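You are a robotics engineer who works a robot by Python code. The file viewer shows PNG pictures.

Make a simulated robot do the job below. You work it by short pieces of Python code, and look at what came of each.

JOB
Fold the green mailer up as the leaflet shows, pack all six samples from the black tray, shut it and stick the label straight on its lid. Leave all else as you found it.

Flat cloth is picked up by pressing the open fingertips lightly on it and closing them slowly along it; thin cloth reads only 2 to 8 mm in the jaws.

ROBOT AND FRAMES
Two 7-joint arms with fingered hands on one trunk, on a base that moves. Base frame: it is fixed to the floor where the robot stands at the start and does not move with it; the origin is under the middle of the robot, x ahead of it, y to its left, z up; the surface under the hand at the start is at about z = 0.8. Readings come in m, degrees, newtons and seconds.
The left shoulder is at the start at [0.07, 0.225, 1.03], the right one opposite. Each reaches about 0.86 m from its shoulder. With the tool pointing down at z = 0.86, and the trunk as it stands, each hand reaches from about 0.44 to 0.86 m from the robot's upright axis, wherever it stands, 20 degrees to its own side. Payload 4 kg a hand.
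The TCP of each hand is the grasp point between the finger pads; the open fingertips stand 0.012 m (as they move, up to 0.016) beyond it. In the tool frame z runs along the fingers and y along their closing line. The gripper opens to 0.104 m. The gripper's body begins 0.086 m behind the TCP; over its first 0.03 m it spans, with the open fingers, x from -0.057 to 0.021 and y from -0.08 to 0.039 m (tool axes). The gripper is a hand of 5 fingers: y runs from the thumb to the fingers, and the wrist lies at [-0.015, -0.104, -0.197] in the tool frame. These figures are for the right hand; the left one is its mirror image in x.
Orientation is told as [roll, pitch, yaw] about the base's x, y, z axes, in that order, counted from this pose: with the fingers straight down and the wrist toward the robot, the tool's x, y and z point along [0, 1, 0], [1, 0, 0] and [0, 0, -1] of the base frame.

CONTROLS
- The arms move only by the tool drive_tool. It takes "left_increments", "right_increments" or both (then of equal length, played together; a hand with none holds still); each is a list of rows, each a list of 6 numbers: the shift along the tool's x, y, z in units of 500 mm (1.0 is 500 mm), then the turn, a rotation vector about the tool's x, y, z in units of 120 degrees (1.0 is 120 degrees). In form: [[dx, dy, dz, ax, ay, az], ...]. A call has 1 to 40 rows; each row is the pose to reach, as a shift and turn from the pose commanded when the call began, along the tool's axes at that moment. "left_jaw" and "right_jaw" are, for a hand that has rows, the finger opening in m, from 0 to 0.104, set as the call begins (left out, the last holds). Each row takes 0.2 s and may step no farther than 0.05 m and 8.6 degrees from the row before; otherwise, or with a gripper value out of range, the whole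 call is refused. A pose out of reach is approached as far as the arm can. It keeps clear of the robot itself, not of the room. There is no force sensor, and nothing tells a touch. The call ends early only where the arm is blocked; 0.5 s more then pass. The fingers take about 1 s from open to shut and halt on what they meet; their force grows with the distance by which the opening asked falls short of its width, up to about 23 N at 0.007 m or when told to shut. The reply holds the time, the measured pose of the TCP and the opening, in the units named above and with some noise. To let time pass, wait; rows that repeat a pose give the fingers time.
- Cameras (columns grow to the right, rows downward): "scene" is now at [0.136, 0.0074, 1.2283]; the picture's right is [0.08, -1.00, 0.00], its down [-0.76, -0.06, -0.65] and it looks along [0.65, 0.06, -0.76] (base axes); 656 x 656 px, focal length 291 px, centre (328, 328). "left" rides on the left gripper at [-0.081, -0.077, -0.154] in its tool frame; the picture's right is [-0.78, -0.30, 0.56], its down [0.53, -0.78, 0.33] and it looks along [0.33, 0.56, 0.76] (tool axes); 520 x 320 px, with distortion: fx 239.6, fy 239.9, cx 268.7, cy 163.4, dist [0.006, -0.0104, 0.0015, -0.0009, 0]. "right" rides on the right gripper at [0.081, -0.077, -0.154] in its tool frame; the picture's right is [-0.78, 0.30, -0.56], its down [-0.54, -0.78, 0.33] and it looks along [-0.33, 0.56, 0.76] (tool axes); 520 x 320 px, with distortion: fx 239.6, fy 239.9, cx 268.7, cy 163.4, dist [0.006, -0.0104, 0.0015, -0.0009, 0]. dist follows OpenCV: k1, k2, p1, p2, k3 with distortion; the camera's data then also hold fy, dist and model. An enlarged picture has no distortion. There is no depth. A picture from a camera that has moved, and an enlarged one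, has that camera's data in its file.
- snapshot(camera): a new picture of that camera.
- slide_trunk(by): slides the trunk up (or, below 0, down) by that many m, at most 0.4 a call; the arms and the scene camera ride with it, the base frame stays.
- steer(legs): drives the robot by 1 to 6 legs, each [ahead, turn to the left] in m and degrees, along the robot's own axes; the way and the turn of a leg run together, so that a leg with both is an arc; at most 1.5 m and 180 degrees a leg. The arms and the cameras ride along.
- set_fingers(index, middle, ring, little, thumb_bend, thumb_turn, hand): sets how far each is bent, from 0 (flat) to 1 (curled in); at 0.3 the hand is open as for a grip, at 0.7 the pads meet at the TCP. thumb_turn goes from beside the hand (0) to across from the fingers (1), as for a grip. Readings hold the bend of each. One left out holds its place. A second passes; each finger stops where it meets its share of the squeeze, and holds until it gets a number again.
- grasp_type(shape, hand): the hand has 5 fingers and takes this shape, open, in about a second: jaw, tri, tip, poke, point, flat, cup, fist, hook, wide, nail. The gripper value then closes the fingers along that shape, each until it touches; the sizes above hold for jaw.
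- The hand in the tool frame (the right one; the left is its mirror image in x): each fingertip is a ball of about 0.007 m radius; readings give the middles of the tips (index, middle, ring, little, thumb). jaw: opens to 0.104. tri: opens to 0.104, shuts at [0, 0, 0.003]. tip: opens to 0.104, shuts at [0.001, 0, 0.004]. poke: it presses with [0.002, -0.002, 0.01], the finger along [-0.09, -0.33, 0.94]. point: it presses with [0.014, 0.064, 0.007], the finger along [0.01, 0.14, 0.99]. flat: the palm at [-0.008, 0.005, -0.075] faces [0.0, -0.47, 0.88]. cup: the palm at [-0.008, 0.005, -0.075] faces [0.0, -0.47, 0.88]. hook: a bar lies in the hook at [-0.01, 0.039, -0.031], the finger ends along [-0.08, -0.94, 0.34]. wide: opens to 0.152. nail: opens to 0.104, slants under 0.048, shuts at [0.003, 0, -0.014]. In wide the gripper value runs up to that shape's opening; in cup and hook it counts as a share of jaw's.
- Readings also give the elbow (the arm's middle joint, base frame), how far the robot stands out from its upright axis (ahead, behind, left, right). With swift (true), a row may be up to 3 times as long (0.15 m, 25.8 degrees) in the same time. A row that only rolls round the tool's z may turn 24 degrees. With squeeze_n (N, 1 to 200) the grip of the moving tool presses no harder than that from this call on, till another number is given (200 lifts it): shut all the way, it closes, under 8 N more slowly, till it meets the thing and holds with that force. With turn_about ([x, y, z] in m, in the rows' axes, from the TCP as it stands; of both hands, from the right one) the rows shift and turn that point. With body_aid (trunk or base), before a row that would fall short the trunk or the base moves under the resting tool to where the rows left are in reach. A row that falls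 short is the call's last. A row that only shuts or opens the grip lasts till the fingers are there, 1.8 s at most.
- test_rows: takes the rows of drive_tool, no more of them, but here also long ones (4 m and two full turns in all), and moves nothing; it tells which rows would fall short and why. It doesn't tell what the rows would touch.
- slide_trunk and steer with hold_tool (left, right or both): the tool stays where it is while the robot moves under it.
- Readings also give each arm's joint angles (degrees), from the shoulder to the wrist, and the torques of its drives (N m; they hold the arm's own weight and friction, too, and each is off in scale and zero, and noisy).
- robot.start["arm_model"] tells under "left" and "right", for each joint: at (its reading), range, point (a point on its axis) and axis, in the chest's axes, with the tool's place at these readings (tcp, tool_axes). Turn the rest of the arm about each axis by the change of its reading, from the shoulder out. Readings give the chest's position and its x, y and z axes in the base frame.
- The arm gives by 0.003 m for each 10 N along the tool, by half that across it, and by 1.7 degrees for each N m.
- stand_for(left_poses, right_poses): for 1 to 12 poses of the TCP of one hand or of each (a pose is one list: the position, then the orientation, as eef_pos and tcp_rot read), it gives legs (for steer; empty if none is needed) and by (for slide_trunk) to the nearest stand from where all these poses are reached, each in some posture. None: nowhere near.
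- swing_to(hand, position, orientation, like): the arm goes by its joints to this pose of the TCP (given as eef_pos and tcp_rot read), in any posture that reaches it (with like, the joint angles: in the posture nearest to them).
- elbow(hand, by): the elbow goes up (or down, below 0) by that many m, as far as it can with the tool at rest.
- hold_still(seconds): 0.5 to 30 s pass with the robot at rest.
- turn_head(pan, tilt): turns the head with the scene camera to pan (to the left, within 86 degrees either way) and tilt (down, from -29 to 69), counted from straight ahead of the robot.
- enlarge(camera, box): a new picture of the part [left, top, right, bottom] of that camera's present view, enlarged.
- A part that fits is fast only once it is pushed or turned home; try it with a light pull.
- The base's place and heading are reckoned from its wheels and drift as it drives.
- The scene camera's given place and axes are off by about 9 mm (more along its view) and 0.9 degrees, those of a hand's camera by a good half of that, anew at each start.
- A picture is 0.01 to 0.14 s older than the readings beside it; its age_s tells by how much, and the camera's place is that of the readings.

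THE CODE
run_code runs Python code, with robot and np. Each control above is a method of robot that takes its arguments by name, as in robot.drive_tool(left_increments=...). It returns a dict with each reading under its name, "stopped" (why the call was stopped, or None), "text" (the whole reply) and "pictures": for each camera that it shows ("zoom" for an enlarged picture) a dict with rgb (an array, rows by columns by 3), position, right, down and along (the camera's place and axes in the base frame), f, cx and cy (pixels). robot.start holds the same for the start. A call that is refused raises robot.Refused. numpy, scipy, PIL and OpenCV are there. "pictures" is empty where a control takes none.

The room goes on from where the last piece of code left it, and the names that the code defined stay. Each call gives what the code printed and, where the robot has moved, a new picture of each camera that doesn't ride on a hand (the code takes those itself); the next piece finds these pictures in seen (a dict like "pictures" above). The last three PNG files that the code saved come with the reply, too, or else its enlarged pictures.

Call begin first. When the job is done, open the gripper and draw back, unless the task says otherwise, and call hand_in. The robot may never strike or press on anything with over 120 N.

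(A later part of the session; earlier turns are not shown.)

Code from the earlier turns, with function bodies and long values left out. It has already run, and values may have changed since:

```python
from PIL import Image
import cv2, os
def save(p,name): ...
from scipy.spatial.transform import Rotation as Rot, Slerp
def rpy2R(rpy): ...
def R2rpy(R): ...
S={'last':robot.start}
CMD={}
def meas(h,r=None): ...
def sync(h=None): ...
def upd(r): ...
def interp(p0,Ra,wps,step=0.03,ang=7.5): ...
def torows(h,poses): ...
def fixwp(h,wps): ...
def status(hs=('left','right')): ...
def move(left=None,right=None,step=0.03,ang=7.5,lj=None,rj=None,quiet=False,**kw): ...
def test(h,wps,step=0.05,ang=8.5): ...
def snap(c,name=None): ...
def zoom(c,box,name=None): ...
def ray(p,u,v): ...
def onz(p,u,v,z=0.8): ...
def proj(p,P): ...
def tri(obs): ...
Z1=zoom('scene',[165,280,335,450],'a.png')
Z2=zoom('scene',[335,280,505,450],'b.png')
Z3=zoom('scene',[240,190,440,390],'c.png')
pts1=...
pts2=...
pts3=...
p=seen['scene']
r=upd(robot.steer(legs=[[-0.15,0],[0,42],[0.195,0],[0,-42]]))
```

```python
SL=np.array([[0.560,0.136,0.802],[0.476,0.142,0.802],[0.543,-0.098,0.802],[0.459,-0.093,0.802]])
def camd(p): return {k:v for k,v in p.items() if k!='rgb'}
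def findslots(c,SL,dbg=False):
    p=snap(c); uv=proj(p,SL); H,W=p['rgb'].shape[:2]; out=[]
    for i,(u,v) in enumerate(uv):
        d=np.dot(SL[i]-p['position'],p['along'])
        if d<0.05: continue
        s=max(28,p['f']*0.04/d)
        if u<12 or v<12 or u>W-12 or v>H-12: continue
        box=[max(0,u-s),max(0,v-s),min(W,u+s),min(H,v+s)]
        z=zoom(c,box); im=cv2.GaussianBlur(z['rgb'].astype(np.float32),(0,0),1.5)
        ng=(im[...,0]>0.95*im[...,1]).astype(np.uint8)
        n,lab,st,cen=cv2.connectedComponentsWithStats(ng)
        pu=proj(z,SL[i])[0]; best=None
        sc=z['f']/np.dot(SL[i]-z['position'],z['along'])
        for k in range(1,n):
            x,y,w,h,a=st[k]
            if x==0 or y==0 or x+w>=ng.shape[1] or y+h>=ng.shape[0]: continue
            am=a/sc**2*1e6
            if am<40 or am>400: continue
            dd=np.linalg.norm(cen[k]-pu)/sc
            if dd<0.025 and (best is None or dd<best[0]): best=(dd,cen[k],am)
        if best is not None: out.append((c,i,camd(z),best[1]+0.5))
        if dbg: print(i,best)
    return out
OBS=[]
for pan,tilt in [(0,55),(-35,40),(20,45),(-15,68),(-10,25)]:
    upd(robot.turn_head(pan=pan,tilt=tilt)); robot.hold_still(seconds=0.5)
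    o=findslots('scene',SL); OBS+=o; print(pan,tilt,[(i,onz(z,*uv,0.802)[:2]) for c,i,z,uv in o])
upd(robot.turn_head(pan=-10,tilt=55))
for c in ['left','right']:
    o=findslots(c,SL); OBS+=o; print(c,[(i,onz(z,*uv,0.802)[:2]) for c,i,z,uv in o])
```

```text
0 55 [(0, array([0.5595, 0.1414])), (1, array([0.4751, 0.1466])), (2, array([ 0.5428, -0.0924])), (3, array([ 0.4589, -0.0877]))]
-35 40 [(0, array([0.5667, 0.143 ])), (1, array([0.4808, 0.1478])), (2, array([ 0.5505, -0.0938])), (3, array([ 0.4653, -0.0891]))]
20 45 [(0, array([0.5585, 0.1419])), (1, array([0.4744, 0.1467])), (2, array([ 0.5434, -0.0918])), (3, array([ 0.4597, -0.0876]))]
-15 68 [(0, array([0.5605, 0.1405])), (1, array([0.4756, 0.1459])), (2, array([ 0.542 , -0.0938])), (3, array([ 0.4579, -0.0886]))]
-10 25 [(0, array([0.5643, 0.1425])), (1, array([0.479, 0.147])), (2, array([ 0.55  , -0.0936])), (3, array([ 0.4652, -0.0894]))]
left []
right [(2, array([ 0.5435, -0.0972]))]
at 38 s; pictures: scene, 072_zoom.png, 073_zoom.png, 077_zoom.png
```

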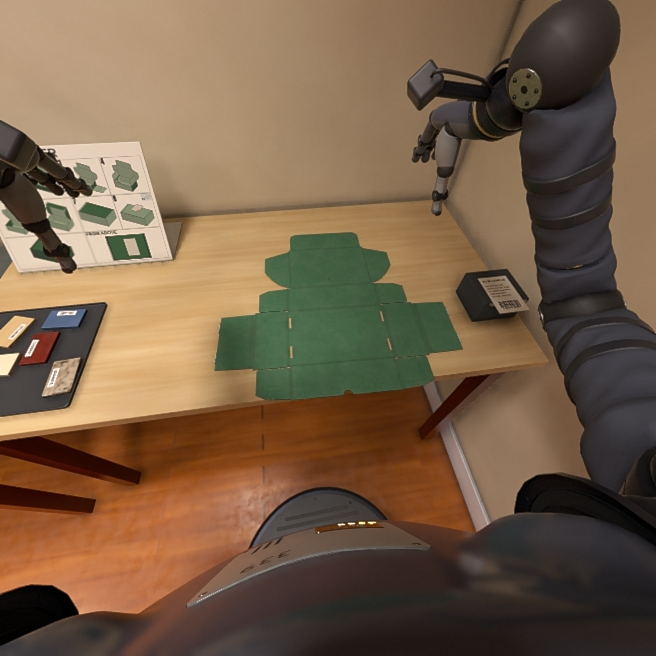

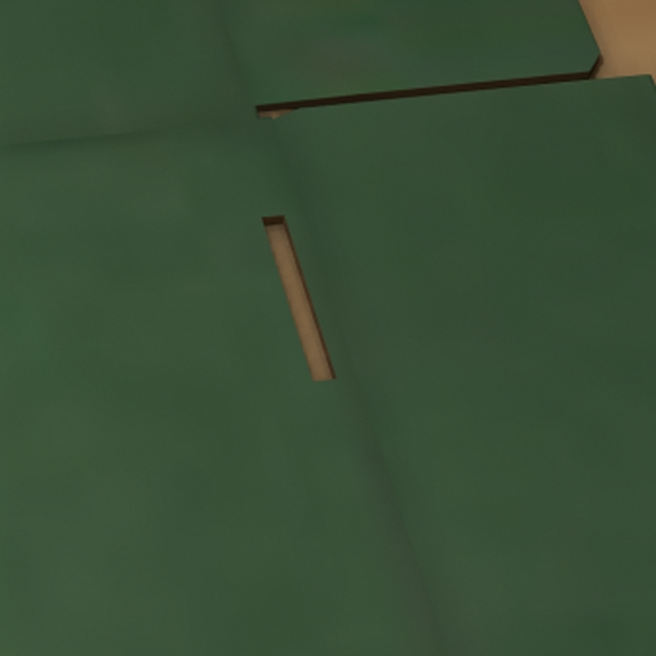

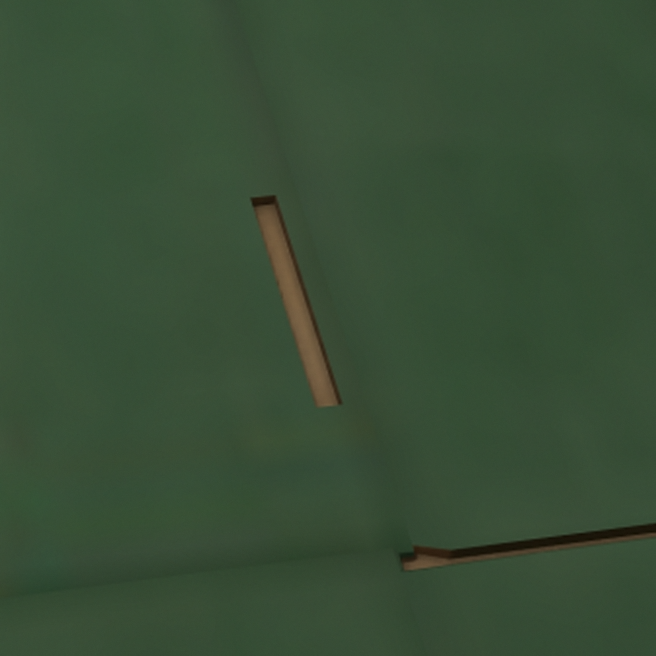

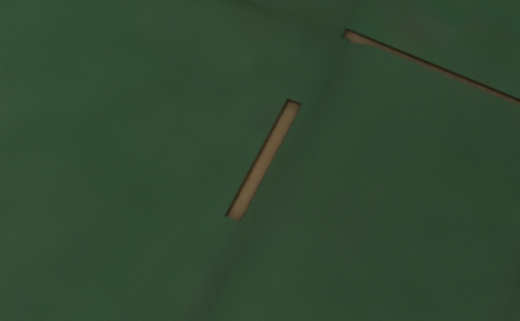

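```python
move(right=[([0.52,-0.2,1.05],[0,-10,0])],quiet=True)
for pos,rpy in [([0.45,0.22,1.02],[0,0,0]),([0.42,0.15,0.93],[0,0,0]),([0.45,0.2,0.93],[0,-10,-40]),([0.48,0.18,0.98],[-15,10,-20]),([0.42,0.12,0.9],[10,-10,15]),([0.52,0.25,0.9],[-10,0,-60])]:
    if not move(left=[(pos,rpy)],quiet=True): break
    upd(robot.hold_still(seconds=0.5))
    o=findslots('left',SL); OBS+=o; print([(i,onz(z,*uv,0.802)[:2]) for c,i,z,uv in o])
move(left=[([0.48,0.38,1.05],[0,-10,0])],quiet=True)
for pos,rpy in [([0.45,-0.15,1.02],[0,0,0]),([0.42,-0.08,0.93],[0,0,0]),([0.45,-0.12,0.93],[0,-10,35]),([0.48,-0.1,0.98],[15,10,20]),([0.42,-0.05,0.9],[-10,-10,-15]),([0.52,-0.12,0.9],[10,0,55])]:
    if not move(right=[(pos,rpy)],quiet=True): break
    upd(robot.hold_still(seconds=0.5))
    o=findslots('right',SL); OBS+=o; print([(i,onz(z,*uv,0.802)[:2]) for c,i,z,uv in o], S['last']['right_elbow'])
snap('right','r.png')
```

```text
[(0, array([0.5702, 0.1327])), (1, array([0.4851, 0.139 ]))]
[(0, array([0.57  , 0.1321])), (1, array([0.485 , 0.1382])), (2, array([ 0.5537, -0.1039]))]
[(0, array([0.5688, 0.1325])), (1, array([0.4836, 0.1388])), (2, array([ 0.5521, -0.1044])), (3, array([ 0.4667, -0.0981]))]
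[(0, array([0.5699, 0.133 ])), (1, array([0.4849, 0.1392])), (2, array([ 0.5534, -0.1039])), (3, array([ 0.4679, -0.0977]))]
[(0, array([0.5703, 0.1332])), (1, array([0.4858, 0.1394]))]
[(0, array([0.5676, 0.1354])), (1, array([0.4827, 0.1413])), (2, array([ 0.551 , -0.1009]))]
[(0, array([0.5593, 0.1423])), (2, array([ 0.5458, -0.0971])), (3, array([ 0.4593, -0.0921]))] [0.1706, -0.3666, 1.0558]
[(0, array([0.5621, 0.1443])), (1, array([0.4752, 0.1497])), (2, array([ 0.5489, -0.0968])), (3, array([ 0.4618, -0.0919]))] [0.1571, -0.3313, 0.999]
[(0, array([0.5576, 0.1348])), (1, array([0.4714, 0.1404])), (2, array([ 0.5447, -0.1036])), (3, array([ 0.4579, -0.0985]))] [0.0981, -0.4001, 1.0936]
[(0, array([0.5612, 0.1408])), (1, array([0.4739, 0.1461])), (2, array([ 0.5476, -0.1011])), (3, array([ 0.4601, -0.0962]))] [0.206, -0.3559, 1.063]
[(0, array([0.5613, 0.1444])), (2, array([ 0.5481, -0.0952])), (3, array([ 0.4618, -0.0905]))] [0.2086, -0.281, 0.9787]
[(0, array([0.5613, 0.1348])), (1, array([0.4738, 0.1401])), (2, array([ 0.5472, -0.1068])), (3, array([ 0.4593, -0.1018]))] [0.2144, -0.3558, 1.0759]
at 70 s; pictures: scene, r.png
```

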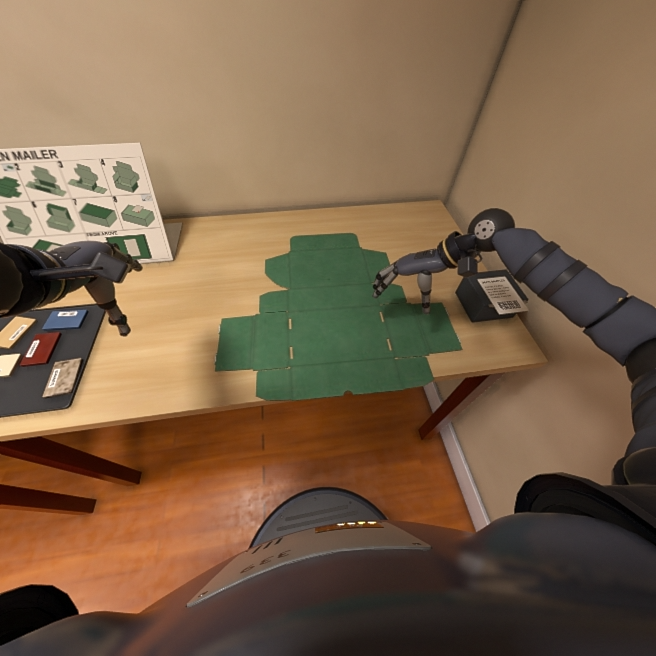

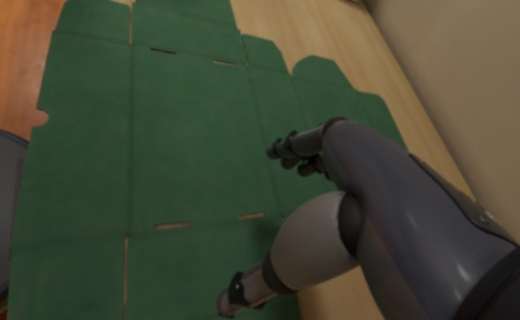

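```python
from scipy.optimize import least_squares
CAMS=['scene','left','right']
def corr(z,off):
    A=np.c_[z['right'],z['down'],z['along']]
    q=dict(z); B=A@Rot.from_rotvec(off[3:]).as_matrix()
    q['position']=np.array(z['position'])+A@off[:3]; q['right'],q['down'],q['along']=B[:,0],B[:,1],B[:,2]
    return q
def res(x):
    P=np.c_[x[:8].reshape(4,2),np.full(4,x[8])]; out=[]
    for c,i,z,uv in OBS:
        k=CAMS.index(c); q=corr(z,x[9+6*k:15+6*k])
        d=np.dot(P[i]-q['position'],q['along'])
        out+=list((proj(q,P[i])[0]-uv)/q['f']*d/0.0007)
    for k,s in enumerate([1,0.55,0.55]):
        o=x[9+6*k:15+6*k]; out+=list(o[:3]/(0.007*s))+list(o[3:]/(0.012*s))
    return np.array(out)
x0=np.r_[SL[:,:2].ravel(),0.802,np.zeros(18)]
f=least_squares(res,x0,x_scale=0.001,loss='soft_l1'); x=f.x
print(x[:8].reshape(4,2),x[8]); print(x[9:].reshape(3,6)); print('rms mm',np.sqrt(np.mean(res(x)[:-18]**2))*0.7)
print(np.sqrt(np.diag(np.linalg.inv(f.jac.T@f.jac)))*1000)
OFF={c:x[9+6*k:15+6*k] for k,c in enumerate(CAMS)}
```

```text
[[ 0.5705  0.1358]
 [ 0.4842  0.1416]
 [ 0.5548 -0.1033]
 [ 0.4686 -0.0978]] 0.800849061526406
[[-0.0066 -0.0011 -0.0054  0.0091  0.0166 -0.0055]
 [-0.0007  0.0021 -0.0027 -0.0009 -0.0045 -0.0035]
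 [ 0.0043 -0.0003  0.0098  0.0049  0.0041  0.0081]]
rms mm 0.4153756616197717
[0.4307 0.4168 0.3887 0.4104 0.4178 0.4486 0.3976 0.426  0.654  1.548  1.687  0.6118 2.2485 2.093  0.7287 1.407  1.4565 1.1918 3.663  3.8399 2.1302 1.0608
 1.0314 0.7865 2.4996 2.9136 1.6823]
at 70 s; pictures: none, as the robot has not moved
```

```python
def snap(c,name=None):
    p=corr(robot.snapshot(camera=c)['pictures'][c],OFF[c])
    if name: save(p,name)
    return p
def zoom(c,box,name=None):
    p=corr(robot.enlarge(camera=c,box=[int(b) for b in box])['pictures']['zoom'],OFF[c])
    if name: save(p,name)
    return p
def look(c,P,size,name=None):
    p=snap(c); H,W=p['rgb'].shape[:2]; P=np.array(P,float)
    u,v=proj(p,P)[0]; d=np.dot(P-p['position'],p['along']); s=p['f']*size/2/d
    sx=min(s*W/H,W/2); sy=min(s,H/2)
    u=np.clip(u,sx,W-sx); v=np.clip(v,sy,H-sy)
    return zoom(c,[u-sx,v-sy,u+sx,v+sy],name)
def tips(h):
    p,R=meas(h); return p+np.array(S['last'][h+'_fingertips'])@R.T
move(right=[([0.5,-0.05,1.0],[0,-20,80])],quiet=True)
upd(robot.grasp_type(shape='nail',hand='right'))
for w in [0.104,0.06,0.048,0.03,0.01,0.0]:
    move(right=[CMD['right']]*5,rj=w,quiet=True)
    print(w,S['last']['right_gripper_width'],S['last']['right_bend'],S['last']['right_fingertips'])
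    if w in (0.048,0.01): look('scene',CMD['right'][0]+[0,0,0.03],0.17,'n%d.png'%(w*1000))
    if w==0.03: look('right',CMD['right'][0],0.1,'nr.png')
status()
```

```text
0.104 0.104 [0.3, 0.93, 0.95, 0.96, 0.3, 0.97] [[-0.0001, 0.058, 0.0017], [-0.009, -0.0025, -0.0465], [-0.0242, -0.007, -0.0556], [-0.037, -0.0076, -0.0606], [0.0, -0.0603, 0.0024]]
0.06 0.0594 [0.51, 0.93, 0.95, 0.96, 0.38, 1.0] [[-0.0006, 0.0373, -0.0045], [-0.009, -0.0025, -0.0465], [-0.0242, -0.007, -0.0556], [-0.037, -0.0076, -0.0606], [0.0001, -0.0386, -0.0055]]
0.048 0.048 [0.6, 0.93, 0.95, 0.96, 0.38, 1.0] [[0.001, 0.0311, -0.0147], [-0.0094, -0.0037, -0.0476], [-0.0242, -0.007, -0.0556], [-0.0366, -0.0082, -0.0612], [0.0012, -0.0316, -0.0138]]
0.03 0.0308 [0.7, 0.93, 0.95, 0.96, 0.5, 1.0] [[0.0022, 0.0224, -0.0136], [-0.0094, -0.0037, -0.0476], [-0.0242, -0.007, -0.0556], [-0.0359, -0.0085, -0.0622], [0.0024, -0.0224, -0.0153]]
0.01 0.0096 [0.74, 0.93, 0.95, 0.96, 0.5, 1.0] [[0.0025, 0.0118, -0.014], [-0.0094, -0.0037, -0.0476], [-0.0242, -0.007, -0.0556], [-0.0359, -0.0085, -0.0622], [0.0028, -0.0135, -0.0146]]
0.0 0.0 [0.77, 0.99, 1.0, 1.0, 0.52, 1.0] [[0.0036, 0.0029, -0.014], [-0.0081, -0.0037, -0.055], [-0.0249, -0.0072, -0.0626], [-0.0362, -0.0066, -0.0691], [0.0032, -0.0072, -0.0163]]
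left pos [0.4802 0.3821 1.0514] rpy [  0.  -10.2  -0.1] err mm [0.2 2.1 1.4] deg 0.2 w 0.1036 q [118.0, 69.1, -116.1, 134.5, 51.6, -65.4, 75.1]
right pos [ 0.5007 -0.0513  1.0012] rpy [  0.  -20.1  79.9] err mm [ 0.7 -1.3  1.2] deg 0.1 w 0.0 q [44.4, 54.7, -36.7, 100.1, 110.6, -68.1, -51.6]
at 83 s; pictures: scene, n48.png, nr.png, n10.png
```

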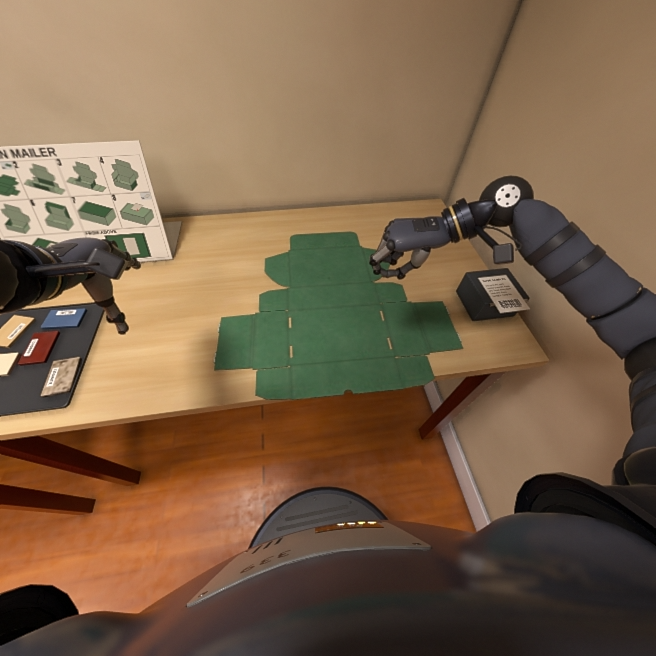

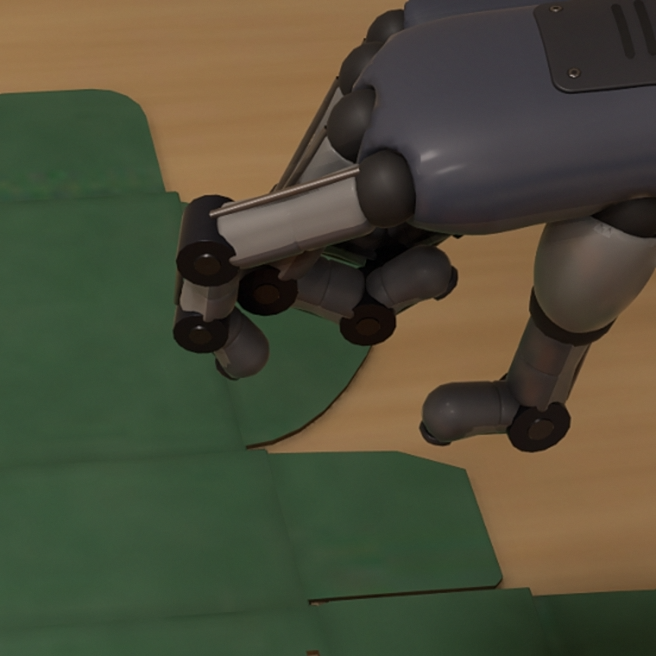

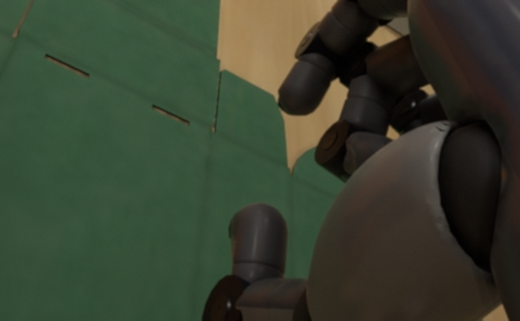

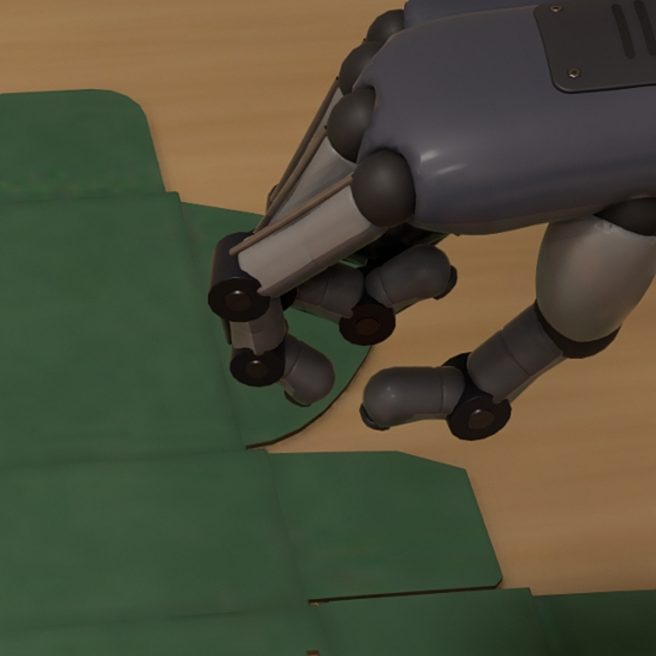

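```python
from PIL import ImageDraw
def Rz(d): return Rot.from_euler('z',d,degrees=True).as_matrix()
B={'c':np.array([0.5195,0.0191,0.800]),'yaw':-3.75}
def W(x,y,z=0.): return B['c']+Rz(B['yaw'])@np.array([x,y,z])
def Bf(P): return Rz(-B['yaw'])@(np.array(P)-B['c'])
def ortho(pics,xr,yr,z=0.0015,res=0.0005,name='o.png',grid=0.05,frame=True):
    xs=np.arange(xr[1],xr[0],-res); ys=np.arange(yr[1],yr[0],-res)
    X,Y=np.meshgrid(xs,ys,indexing='ij'); P=np.c_[X.ravel(),Y.ravel(),np.full(X.size,z)]
    if frame: P=B['c']+P@Rz(B['yaw']).T
    out=np.zeros(X.shape+(3,),np.uint8)
    for p in pics:
        uv=proj(p,P).reshape(X.shape+(2,)).astype(np.float32)-0.5
        H,Wd=p['rgb'].shape[:2]; m=(uv[...,0]>=0)&(uv[...,0]<Wd-1)&(uv[...,1]>=0)&(uv[...,1]<H-1)
        im=cv2.remap(p['rgb'],uv[...,0],uv[...,1],cv2.INTER_LINEAR); out[m]=im[m]
    raw=out.copy()
    im=Image.fromarray(np.clip(out.astype(float)*1.3,0,255).astype(np.uint8)); d=ImageDraw.Draw(im,'RGBA')
    for gx in np.arange(np.ceil(xr[0]/grid)*grid,xr[1],grid):
        v=(xr[1]-gx)/res; d.line([(0,v),(im.width,v)],fill=(255,255,255,50)); d.text((2,v),'%.3f'%gx,fill=(255,255,0))
    for gy in np.arange(np.ceil(yr[0]/grid)*grid,yr[1],grid):
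        u=(yr[1]-gy)/res; d.line([(u,0),(u,im.height)],fill=(255,255,255,50)); d.text((u+2,2),'%.3f'%gy,fill=(255,255,0))
    if name: im.save(name)
    return raw
move(right=[([0.45,-0.2,1.05],[0,-20,10])],quiet=True)
upd(robot.turn_head(pan=-10,tilt=55)); robot.hold_still(seconds=0.5)
pics=[snap('scene')]+[look('scene',W(x,y),0.36) for x,y in [(0.3,0),(0,0.17),(0,-0.17)]]
raw=ortho(pics,(-0.2,0.42),(-0.32,0.32),res=0.0005)
```

```text
at 87 s; pictures: scene, o.png
```

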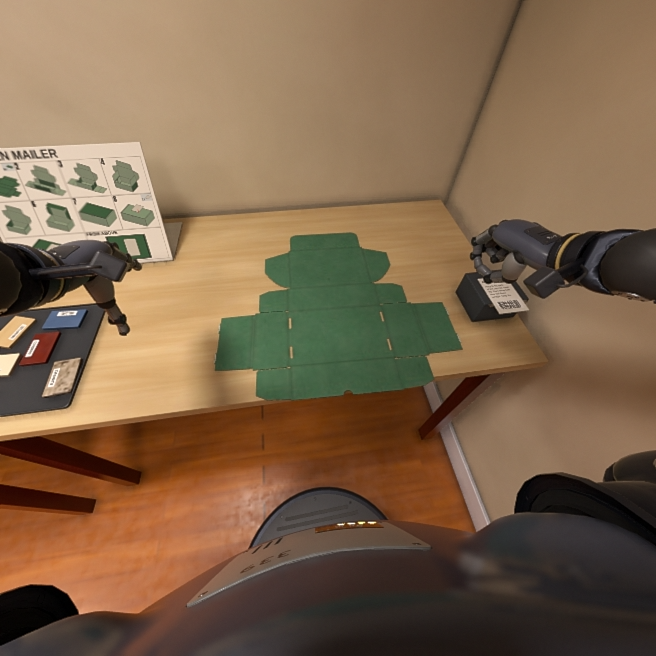

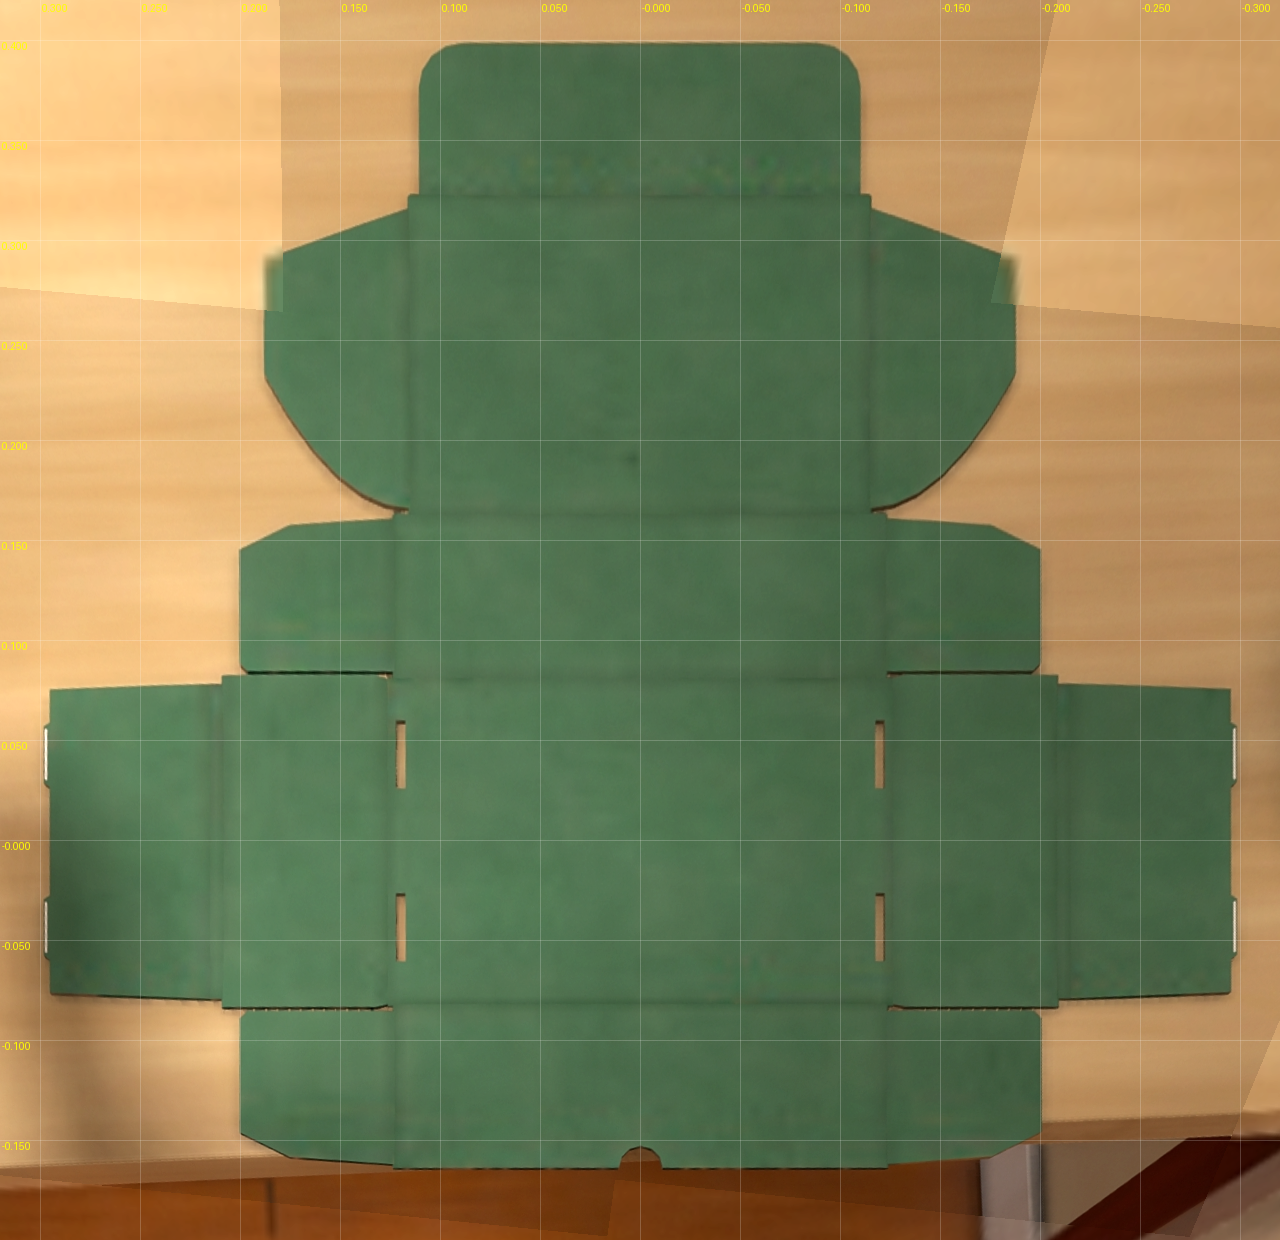

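```python
upd(robot.grasp_type(shape='jaw',hand='right'))
move(left=[(W(-0.02,0.16,0.1),[0,-5,-20])],right=[(W(-0.02,-0.16,0.1),[0,-5,20])],lj=0.04,rj=0.04)
move(left=[(W(-0.02,0.16,0.022),[0,0,-20])],right=[(W(-0.02,-0.16,0.022),[0,0,20])])
print(S['last']['left_fingertips'],S['last']['right_fingertips'])
for z in [0.019,0.017,0.015,0.014,0.013,0.012,0.011]:
    move(left=[W(-0.02,0.16,z)],right=[W(-0.02,-0.16,z)],quiet=True)
    r=S['last']
    print(z,[ (np.round((meas(h)[0]-CMD[h][0])*1000,1), np.round(tips(h)[[0,1,4],2],4), r[h+'_joint torques'][:4]) for h in ('left','right')])
```

```text
left pos [0.511  0.1806 0.8994] rpy [ -0.1  -4.9 -19.8] err mm [ 1.   0.5 -0.6] deg 0.2 w 0.0397 q [93.9, 31.2, -116.6, 114.5, 35.7, -55.1, 87.8]
right pos [ 0.4886 -0.1396  0.8996] rpy [ 0.2 -4.9 20.2] err mm [-0.5 -0.4 -0.4] deg 0.3 w 0.0399 q [33.6, 70.6, -48.0, 120.6, 49.1, -50.0, 32.1]
left pos [0.5105 0.1803 0.8194] rpy [  0.   -0.1 -19.8] err mm [ 0.5  0.2 -2.6] deg 0.2 w 0.0397 q [84.3, 27.0, -118.7, 104.4, 32.6, -51.0, 87.0]
right pos [ 0.4881 -0.1391  0.8224] rpy [ 0.   0.  20.2] err mm [-1.   0.1  0.4] deg 0.2 w 0.0399 q [29.8, 63.6, -52.2, 111.5, 44.0, -47.9, 29.6]
[[-0.006, 0.0271, 0.0043], [0.011, 0.0267, 0.0038], [0.0267, 0.0275, 0.0002], [0.0416, 0.0294, -0.0117], [-0.0004, -0.0288, 0.0031]] [[0.0058, 0.0272, 0.003], [-0.0108, 0.0269, 0.0035], [-0.027, 0.0274, -0.0007], [-0.0415, 0.0293, -0.0123], [0.0003, -0.0276, 0.003]]
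0.019 [(array([-0. ,  0.1, -1.6]), array([0.8131, 0.8137, 0.8142]), [16.43, 0.1, 4.8, 1.14]), (array([-0.4,  0.3,  0.2]), array([0.8162, 0.8157, 0.8162]), [9.46, 7.6, 6.37, 2.8])]
0.017 [(array([ 0.3,  0.2, -1.1]), array([0.8116, 0.8121, 0.8128]), [16.15, -1.1, 4.76, 0.81]), (array([ 0.6, -0.6,  2.2]), array([0.8162, 0.8157, 0.8162]), [9.51, 7.97, 6.34, 2.65])]
0.015 [(array([ 0.7,  1.1, -0.6]), array([0.8101, 0.8106, 0.8113]), [15.38, -0.75, 3.56, 1.34]), (array([-0.5, -0.2, -0.4]), array([0.8116, 0.8111, 0.8116]), [9.38, 7.9, 6.28, 2.65])]
0.014 [(array([0.8, 1. , 0.4]), array([0.8101, 0.8106, 0.8112]), [14.31, -0.97, 3.78, 0.2]), (array([-0.5, -0.1,  0.1]), array([0.8111, 0.8107, 0.8111]), [9.26, 8.2, 6.03, 2.43])]
0.013 [(array([0.9, 0.9, 1.4]), array([0.8101, 0.8106, 0.8113]), [14.75, -0.92, 3.96, 1.31]), (array([-0.6, -0.2,  1.1]), array([0.8111, 0.8107, 0.8111]), [8.77, 8.33, 5.37, 2.45])]
0.012 [(array([ 1.4, -1.2,  2.5]), array([0.8104, 0.8113, 0.8124]), [12.69, -0.37, 3.2, 1.22]), (array([-0.1, -0.1,  3. ]), array([0.811 , 0.8116, 0.812 ]), [8.43, 7.71, 4.79, 2.12])]
0.011 [(array([0.3, 0.1, 4. ]), array([0.8107, 0.8104, 0.8122]), [13.46, 0.27, 2.27, 1.25]), (array([ 0.6, -0.3,  4.7]), array([0.8107, 0.8123, 0.8126]), [7.33, 8.1, 3.81, 1.65])]
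at 95 s; pictures: scene
```

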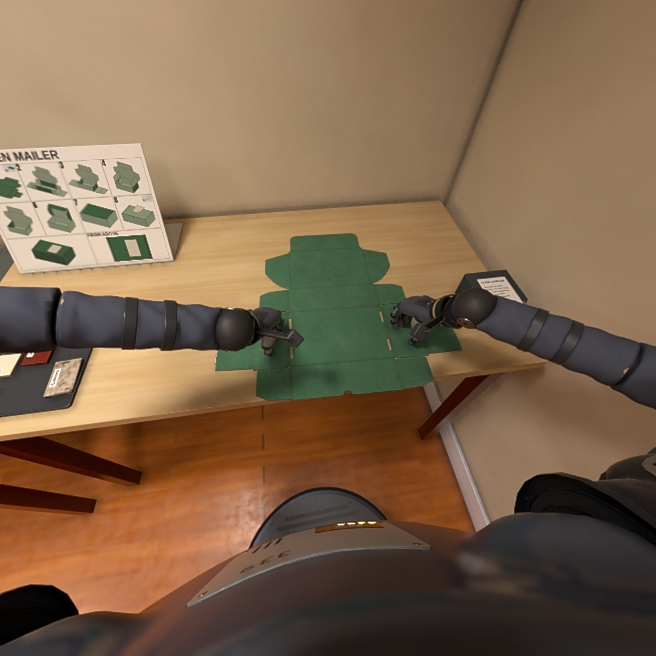

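```python
B['c']=np.array([0.505,0.128,0.8]); B['yaw']=-0.5
move(left=[(W(-0.02,0.16,0.012),[0,0,-16.75])],right=[(W(-0.02,-0.16,0.012),[0,0,23.25])],step=0.008)
move(left=[W(-0.02,0.16,0.05),W(-0.05,0.25,0.15)],right=[W(-0.02,-0.16,0.05),W(-0.05,-0.25,0.15)])
upd(robot.turn_head(pan=0,tilt=55)); robot.hold_still(seconds=0.5)
SLB=np.array([[0.0432,0.11985],[-0.0432,0.11985],[0.0432,-0.11985],[-0.0432,-0.11985]])
def fit2d(A,Bw):
    A=np.array(A);Bw=np.array(Bw);a=A-A.mean(0);b=Bw-Bw.mean(0)
    th=np.arctan2((a[:,0]*b[:,1]-a[:,1]*b[:,0]).sum(),(a*b).sum()); R=Rz(np.degrees(th))[:2,:2]
    t=Bw.mean(0)-R@A.mean(0); return t,np.degrees(th),np.abs(A@R.T+t-Bw).max()
def locate(c='scene',apply=True):
    o=findslots(c,np.array([W(x,y,0.0015) for x,y in SLB]))
    if len(o)<2: print('slots seen',len(o)); return
    t,th,e=fit2d([SLB[i] for _,i,_,_ in o],[onz(z,*uv,0.801)[:2] for _,i,z,uv in o])
    print('slots',[i for _,i,_,_ in o],'centre',t,'yaw %.2f'%th,'err %.1f mm'%(e*1000))
    if apply and e<0.003: B['c']=np.r_[t,0.8]; B['yaw']=th
locate()
snap('scene','s.png')
```

```text
left pos [0.487  0.2867 0.8149] rpy [ -0.1  -0.4 -16.7] err mm [ 0.6 -1.5  2.9] deg 0.4 w 0.0415 q [86.2, 44.6, -123.5, 113.7, 25.7, -46.5, 86.8]
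right pos [ 0.4841 -0.0337  0.816 ] rpy [-0.1 -0.5 23.3] err mm [ 0.5 -1.9  4. ] deg 0.5 w 0.0388 q [31.4, 48.8, -54.7, 114.2, 32.1, -59.7, 35.6]
left pos [0.4577 0.379  0.9495] rpy [  0.    0.  -16.7] err mm [ 0.5  0.6 -0.5] deg 0.1 w 0.0398 q [107.7, 70.4, -122.3, 128.9, 53.5, -48.9, 56.0]
right pos [ 0.4524 -0.1199  0.9507] rpy [ 0.2 -0.2 23.4] err mm [-0.4  1.7  0.7] deg 0.3 w 0.0397 q [38.1, 72.1, -43.8, 128.7, 58.6, -62.4, 30.6]
slots seen 0
at 102 s; pictures: scene, s.png
```

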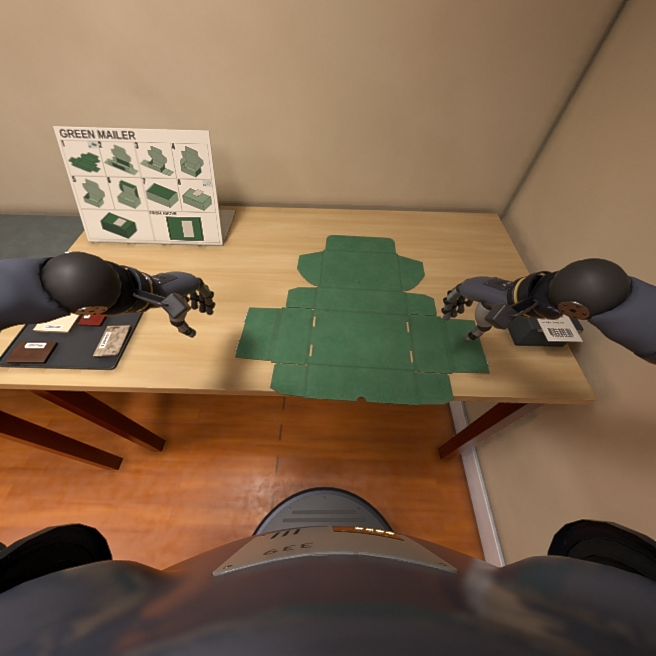

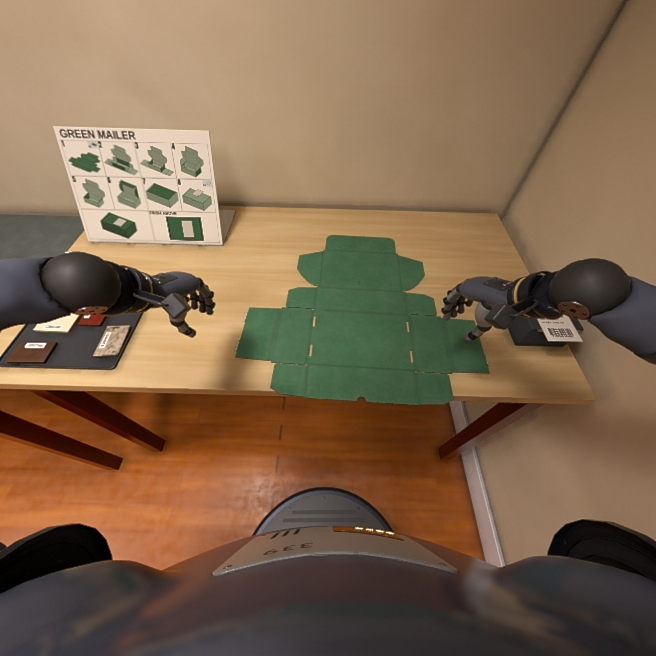

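```python
B['c']=np.array([0.517,0.05,0.8]); B['yaw']=-3.5
locate()
for sh in ['point','poke','hook','fist','flat']:
    r=upd(robot.grasp_type(shape=sh,hand='right')); print(sh,r['right_bend'],r['right_fingertips'])
    if sh in('point','flat'): look('scene',CMD['right'][0]+[0.01,0,0.04],0.25,sh+'.png')
r=upd(robot.grasp_type(shape='flat',hand='left')); print(r['left_fingertips'])
```

```text
slots [0, 1, 2, 3] centre [0.5165 0.0476] yaw -3.55 err 0.1 mm
point [0.28, 0.97, 0.97, 0.97, 0.98, 0.55] [[0.0133, 0.0634, -0.0006], [-0.0099, -0.0072, -0.0523], [-0.0251, -0.01, -0.0579], [-0.0373, -0.01, -0.0622], [0.0157, 0.0372, -0.026]]
poke [0.7, 0.9, 0.93, 0.92, 1.0, 0.92] [[0.002, 0.0033, 0.0039], [-0.0084, -0.0038, -0.0419], [-0.0252, -0.0065, -0.0515], [-0.0377, -0.0084, -0.0561], [0.0119, 0.0004, -0.0361]]
hook [0.58, 0.52, 0.54, 0.62, 0.77, 0.17] [[0.0084, 0.0338, -0.0164], [-0.0111, 0.0367, -0.0101], [-0.0275, 0.0335, -0.0142], [-0.0473, 0.0255, -0.0277], [0.0488, 0.049, -0.0419]]
fist [0.97, 0.98, 0.98, 0.96, 0.88, 0.64] [[0.0063, -0.0061, -0.0543], [-0.0104, -0.0076, -0.0555], [-0.0246, -0.01, -0.0596], [-0.0382, -0.0099, -0.0622], [0.0202, 0.02, -0.0186]]
flat [0.06, 0.04, 0.05, 0.15, 0.33, 0.1] [[0.0112, 0.0901, -0.0186], [-0.0108, 0.1006, -0.0146], [-0.0321, 0.0921, -0.018], [-0.0557, 0.0661, -0.0277], [0.0439, 0.0558, -0.0475]]
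[[-0.012, 0.0931, -0.02], [0.0121, 0.1052, -0.017], [0.032, 0.0936, -0.0191], [0.0543, 0.0734, -0.0327], [-0.0462, 0.0529, -0.0457]]
at 111 s; pictures: scene, point.png, flat.png
```

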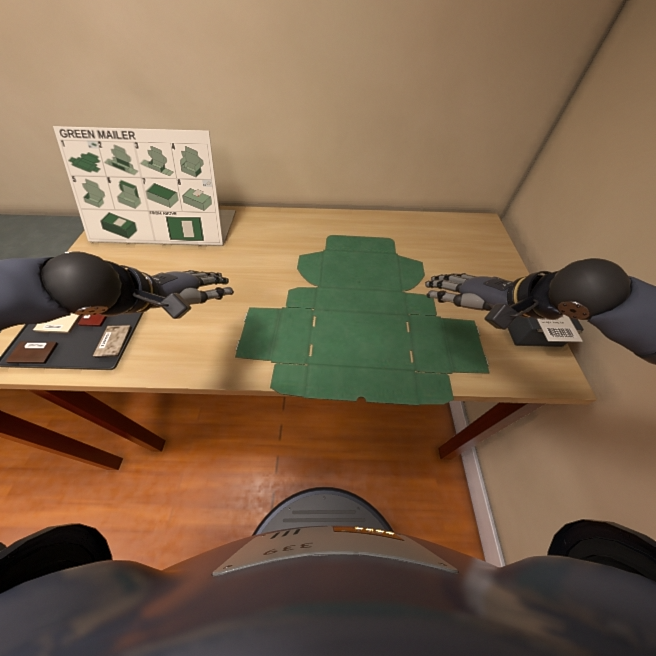

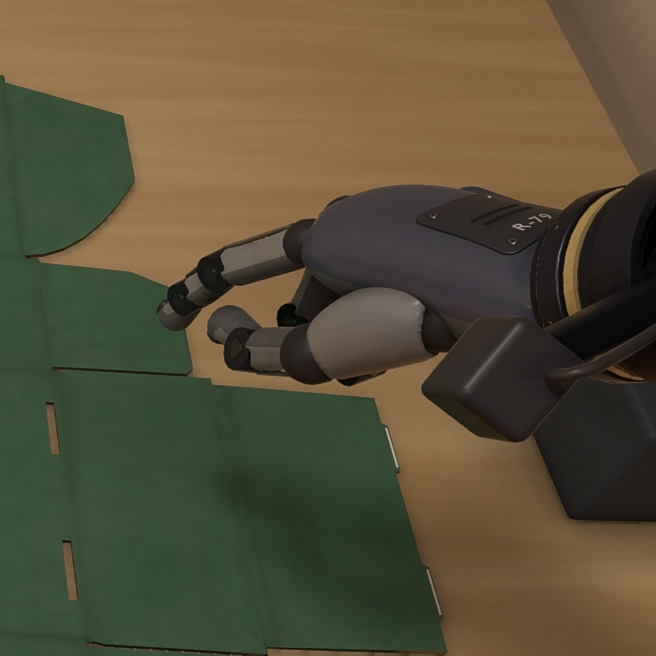

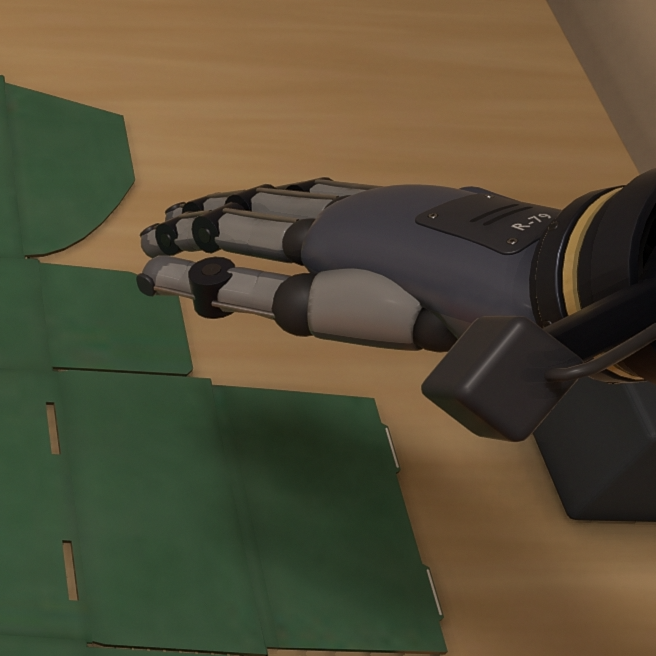

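```python
upd(robot.hold_still(seconds=1.0))
def tp(h,i): return np.array(S['last'][h+'_fingertips'][i])
def at(P,rpy,pt):
    R=rpy2R(rpy) if np.shape(rpy)==(3,) else np.array(rpy)
    return (np.array(P)-R@np.array(pt),R)
mL,mR=tp('left',1),tp('right',1); print(mL,mR)
def both(z,dy=0): 
    return at(W(0.04,0.10,z),[0,0,-20+B['yaw']],mL), at(W(0.04,-0.10,z),[0,0,20+B['yaw']],mR)
a,b=both(0.06); a2,b2=both(0.014)
move(left=[a,a2],right=[b,b2])
for z in [0.010,0.007,0.004]:
    a,b=both(z); move(left=[a],right=[b],quiet=True)
    print(z,[ (np.round((meas(h)[0]-CMD[h][0])*1000,1), np.round(tips(h)[:3,2],4), S['last'][h+'_joint torques'][:4]) for h in ('left','right')])
B['c']=np.array([0.505,0.128,0.8]); B['yaw']=-0.5
a,b=both(0.004); move(left=[a],right=[b],step=0.008)
a,b=both(0.06); move(left=[a,a[0]+[-0.02,0.12,0.06]],right=[b,b[0]+[-0.02,-0.12,0.06]])
locate()
```

```text
[ 0.011   0.1063 -0.0202] [-0.0113  0.1062 -0.0197]
left pos [0.4619 0.1778 0.7913] rpy [  0.    0.3 -23.4] err mm [ 1.2  0.5 -2.5] deg 0.3 w 0.0959 q [77.0, 29.7, -116.5, 110.3, 24.3, -54.9, 86.8]
right pos [ 0.4456 -0.0739  0.7933] rpy [ 0.3  0.2 16.6] err mm [ 0.5  0.  -1. ] deg 0.4 w 0.096 q [23.2, 56.4, -54.0, 119.4, 24.9, -56.6, 46.2]
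0.01 [(array([ 0.9,  1.1, -0. ]), array([0.814 , 0.8098, 0.8138]), [14.62, -0.26, 4.33, 2.61]), (array([ 0.4, -0.6,  0.1]), array([0.8132, 0.8099, 0.8138]), [8.38, 7.05, 5.48, 4.35])]
0.007 [(array([1.5, 1.4, 0.2]), array([0.8117, 0.8083, 0.8114]), [13.38, -0.75, 3.88, 1.91]), (array([-0.2,  0.6,  0.6]), array([0.8114, 0.8085, 0.8119]), [7.76, 7.34, 5.08, 4.02])]
0.004 [(array([-0.4,  0.2,  1.9]), array([0.8114, 0.8091, 0.8112]), [12.88, -0.08, 3.5, 1.97]), (array([-0.1,  0. ,  1.9]), array([0.81  , 0.8088, 0.8106]), [7.54, 6.39, 4.23, 3.15])]
left pos [0.443  0.2554 0.7862] rpy [  0.1  -1.1 -20.9] err mm [0.5 0.8 2.4] deg 1.2 w 0.0959 q [76.2, 43.1, -119.6, 117.3, 15.8, -52.0, 88.4]
right pos [0.4388 0.0025 0.7853] rpy [ 0.1 -1.  19.2] err mm [-1.4 -0.4  1. ] deg 1.0 w 0.096 q [24.1, 44.4, -57.2, 118.7, 17.2, -64.0, 46.7]
left pos [0.4242 0.3752 0.8995] rpy [  0.    0.1 -20.7] err mm [ 1.7  0.6 -0.3] deg 0.2 w 0.0959 q [98.1, 73.0, -123.2, 132.0, 40.8, -44.9, 59.0]
right pos [ 0.4229 -0.1178  0.8998] rpy [ 0.2 -0.1 19.9] err mm [ 2.7 -0.7 -0.5] deg 0.5 w 0.096 q [27.3, 73.6, -45.0, 132.5, 45.1, -57.7, 40.6]
slots seen 0
at 121 s; pictures: scene, 232_zoom.png, 233_zoom.png, 234_zoom.png
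```

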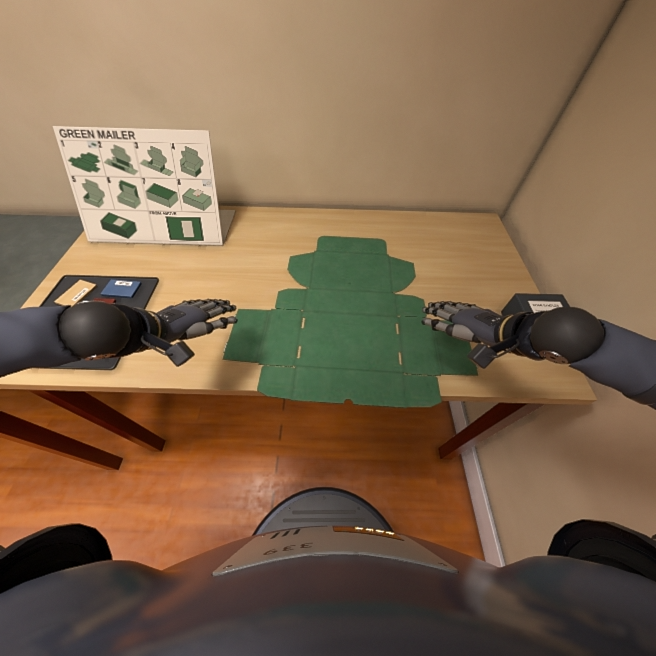

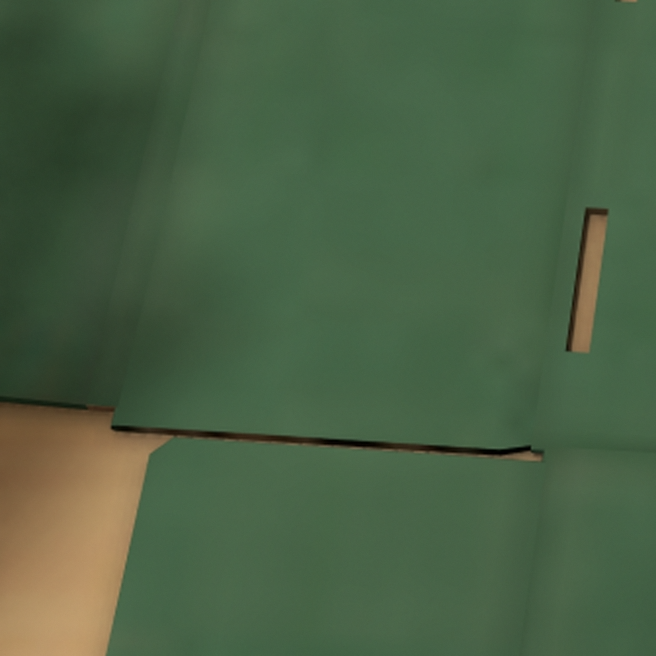

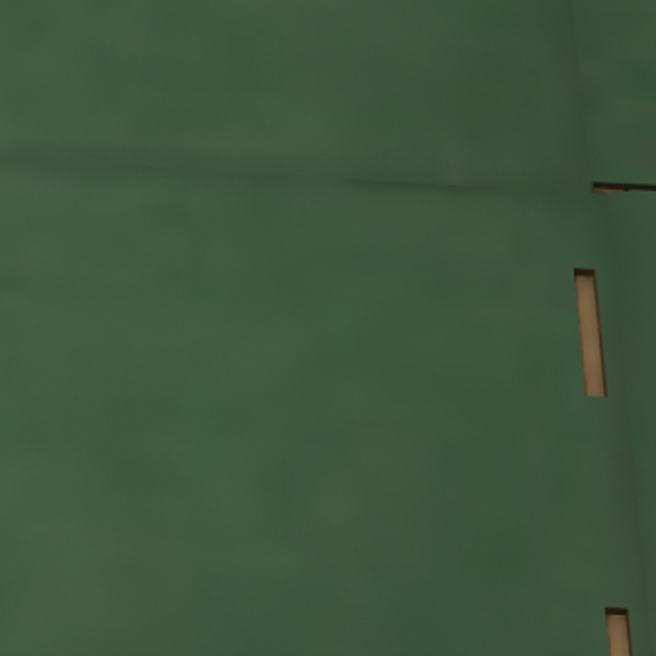

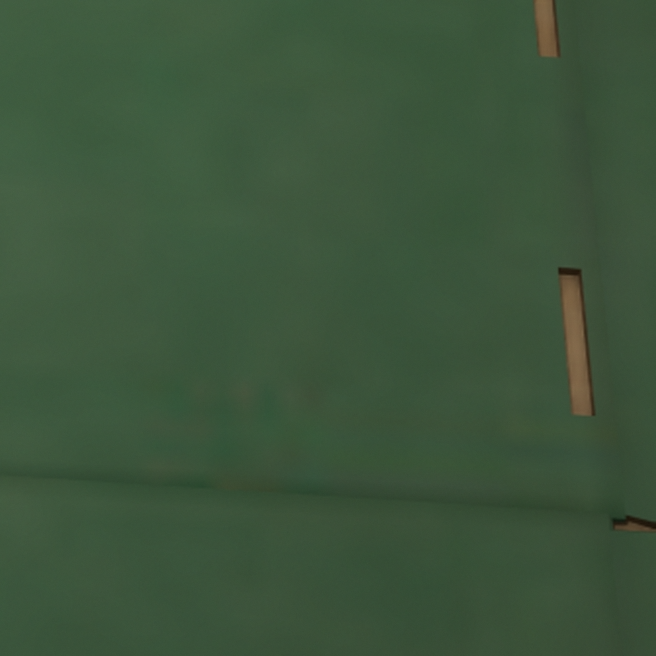

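```python
B['c']=np.array([0.512,0.079,0.8]); B['yaw']=-2.5
locate()
B0=dict(B)
B['c']=B0['c']+[0.01,-0.04,0]
a,b=both(0.05); a2,b2=both(0.012); a3,b3=both(0.004)
move(left=[a,a2,a3],right=[b,b2,b3],quiet=True)
B['c']=B0['c']+[-0.01,0.08,0]; B['yaw']=B0['yaw']+4
a,b=both(0.004); move(left=[a],right=[b],step=0.004,quiet=True)
a,b=both(0.06); move(left=[a,a[0]+[-0.02,0.12,0.08]],right=[b,b[0]+[-0.02,-0.16,0.08]])
B.update(B0)
def coarse():
    p=snap('scene'); 
    raw=ortho([p],(-0.15,0.15),(-0.3,0.3),res=0.001,name=None).astype(np.float32)
    ng=(raw[...,0]>0.8*raw[...,1]).astype(np.uint8)
    n,lab,st,cen=cv2.connectedComponentsWithStats(ng)
    c=[(0.15-cen[k][1]*0.001,0.3-cen[k][0]*0.001) for k in range(1,n) if 22<st[k][3]<42 and st[k][2]<12]
    return c
c=coarse(); print(c)
if len(c)==4: B['c']=W(*np.mean(c,0)); locate()
snap('scene','s.png');
```

```text
slots [0, 1, 2, 3] centre [0.5113 0.0754] yaw -3.54 err 0.1 mm
left pos [0.4167 0.398  0.9193] rpy [ -0.2   0.  -19.6] err mm [ 0.1 -2.9 -0.5] deg 0.2 w 0.0959 q [100.2, 79.4, -121.5, 133.0, 47.3, -45.2, 50.7]
right pos [ 0.4207 -0.1311  0.9202] rpy [-0.1  0.  20.6] err mm [ 2.  -0.3 -0.1] deg 0.2 w 0.096 q [24.6, 76.5, -39.3, 133.1, 50.3, -57.1, 37.0]
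[]
at 132 s; pictures: scene, s.png
```

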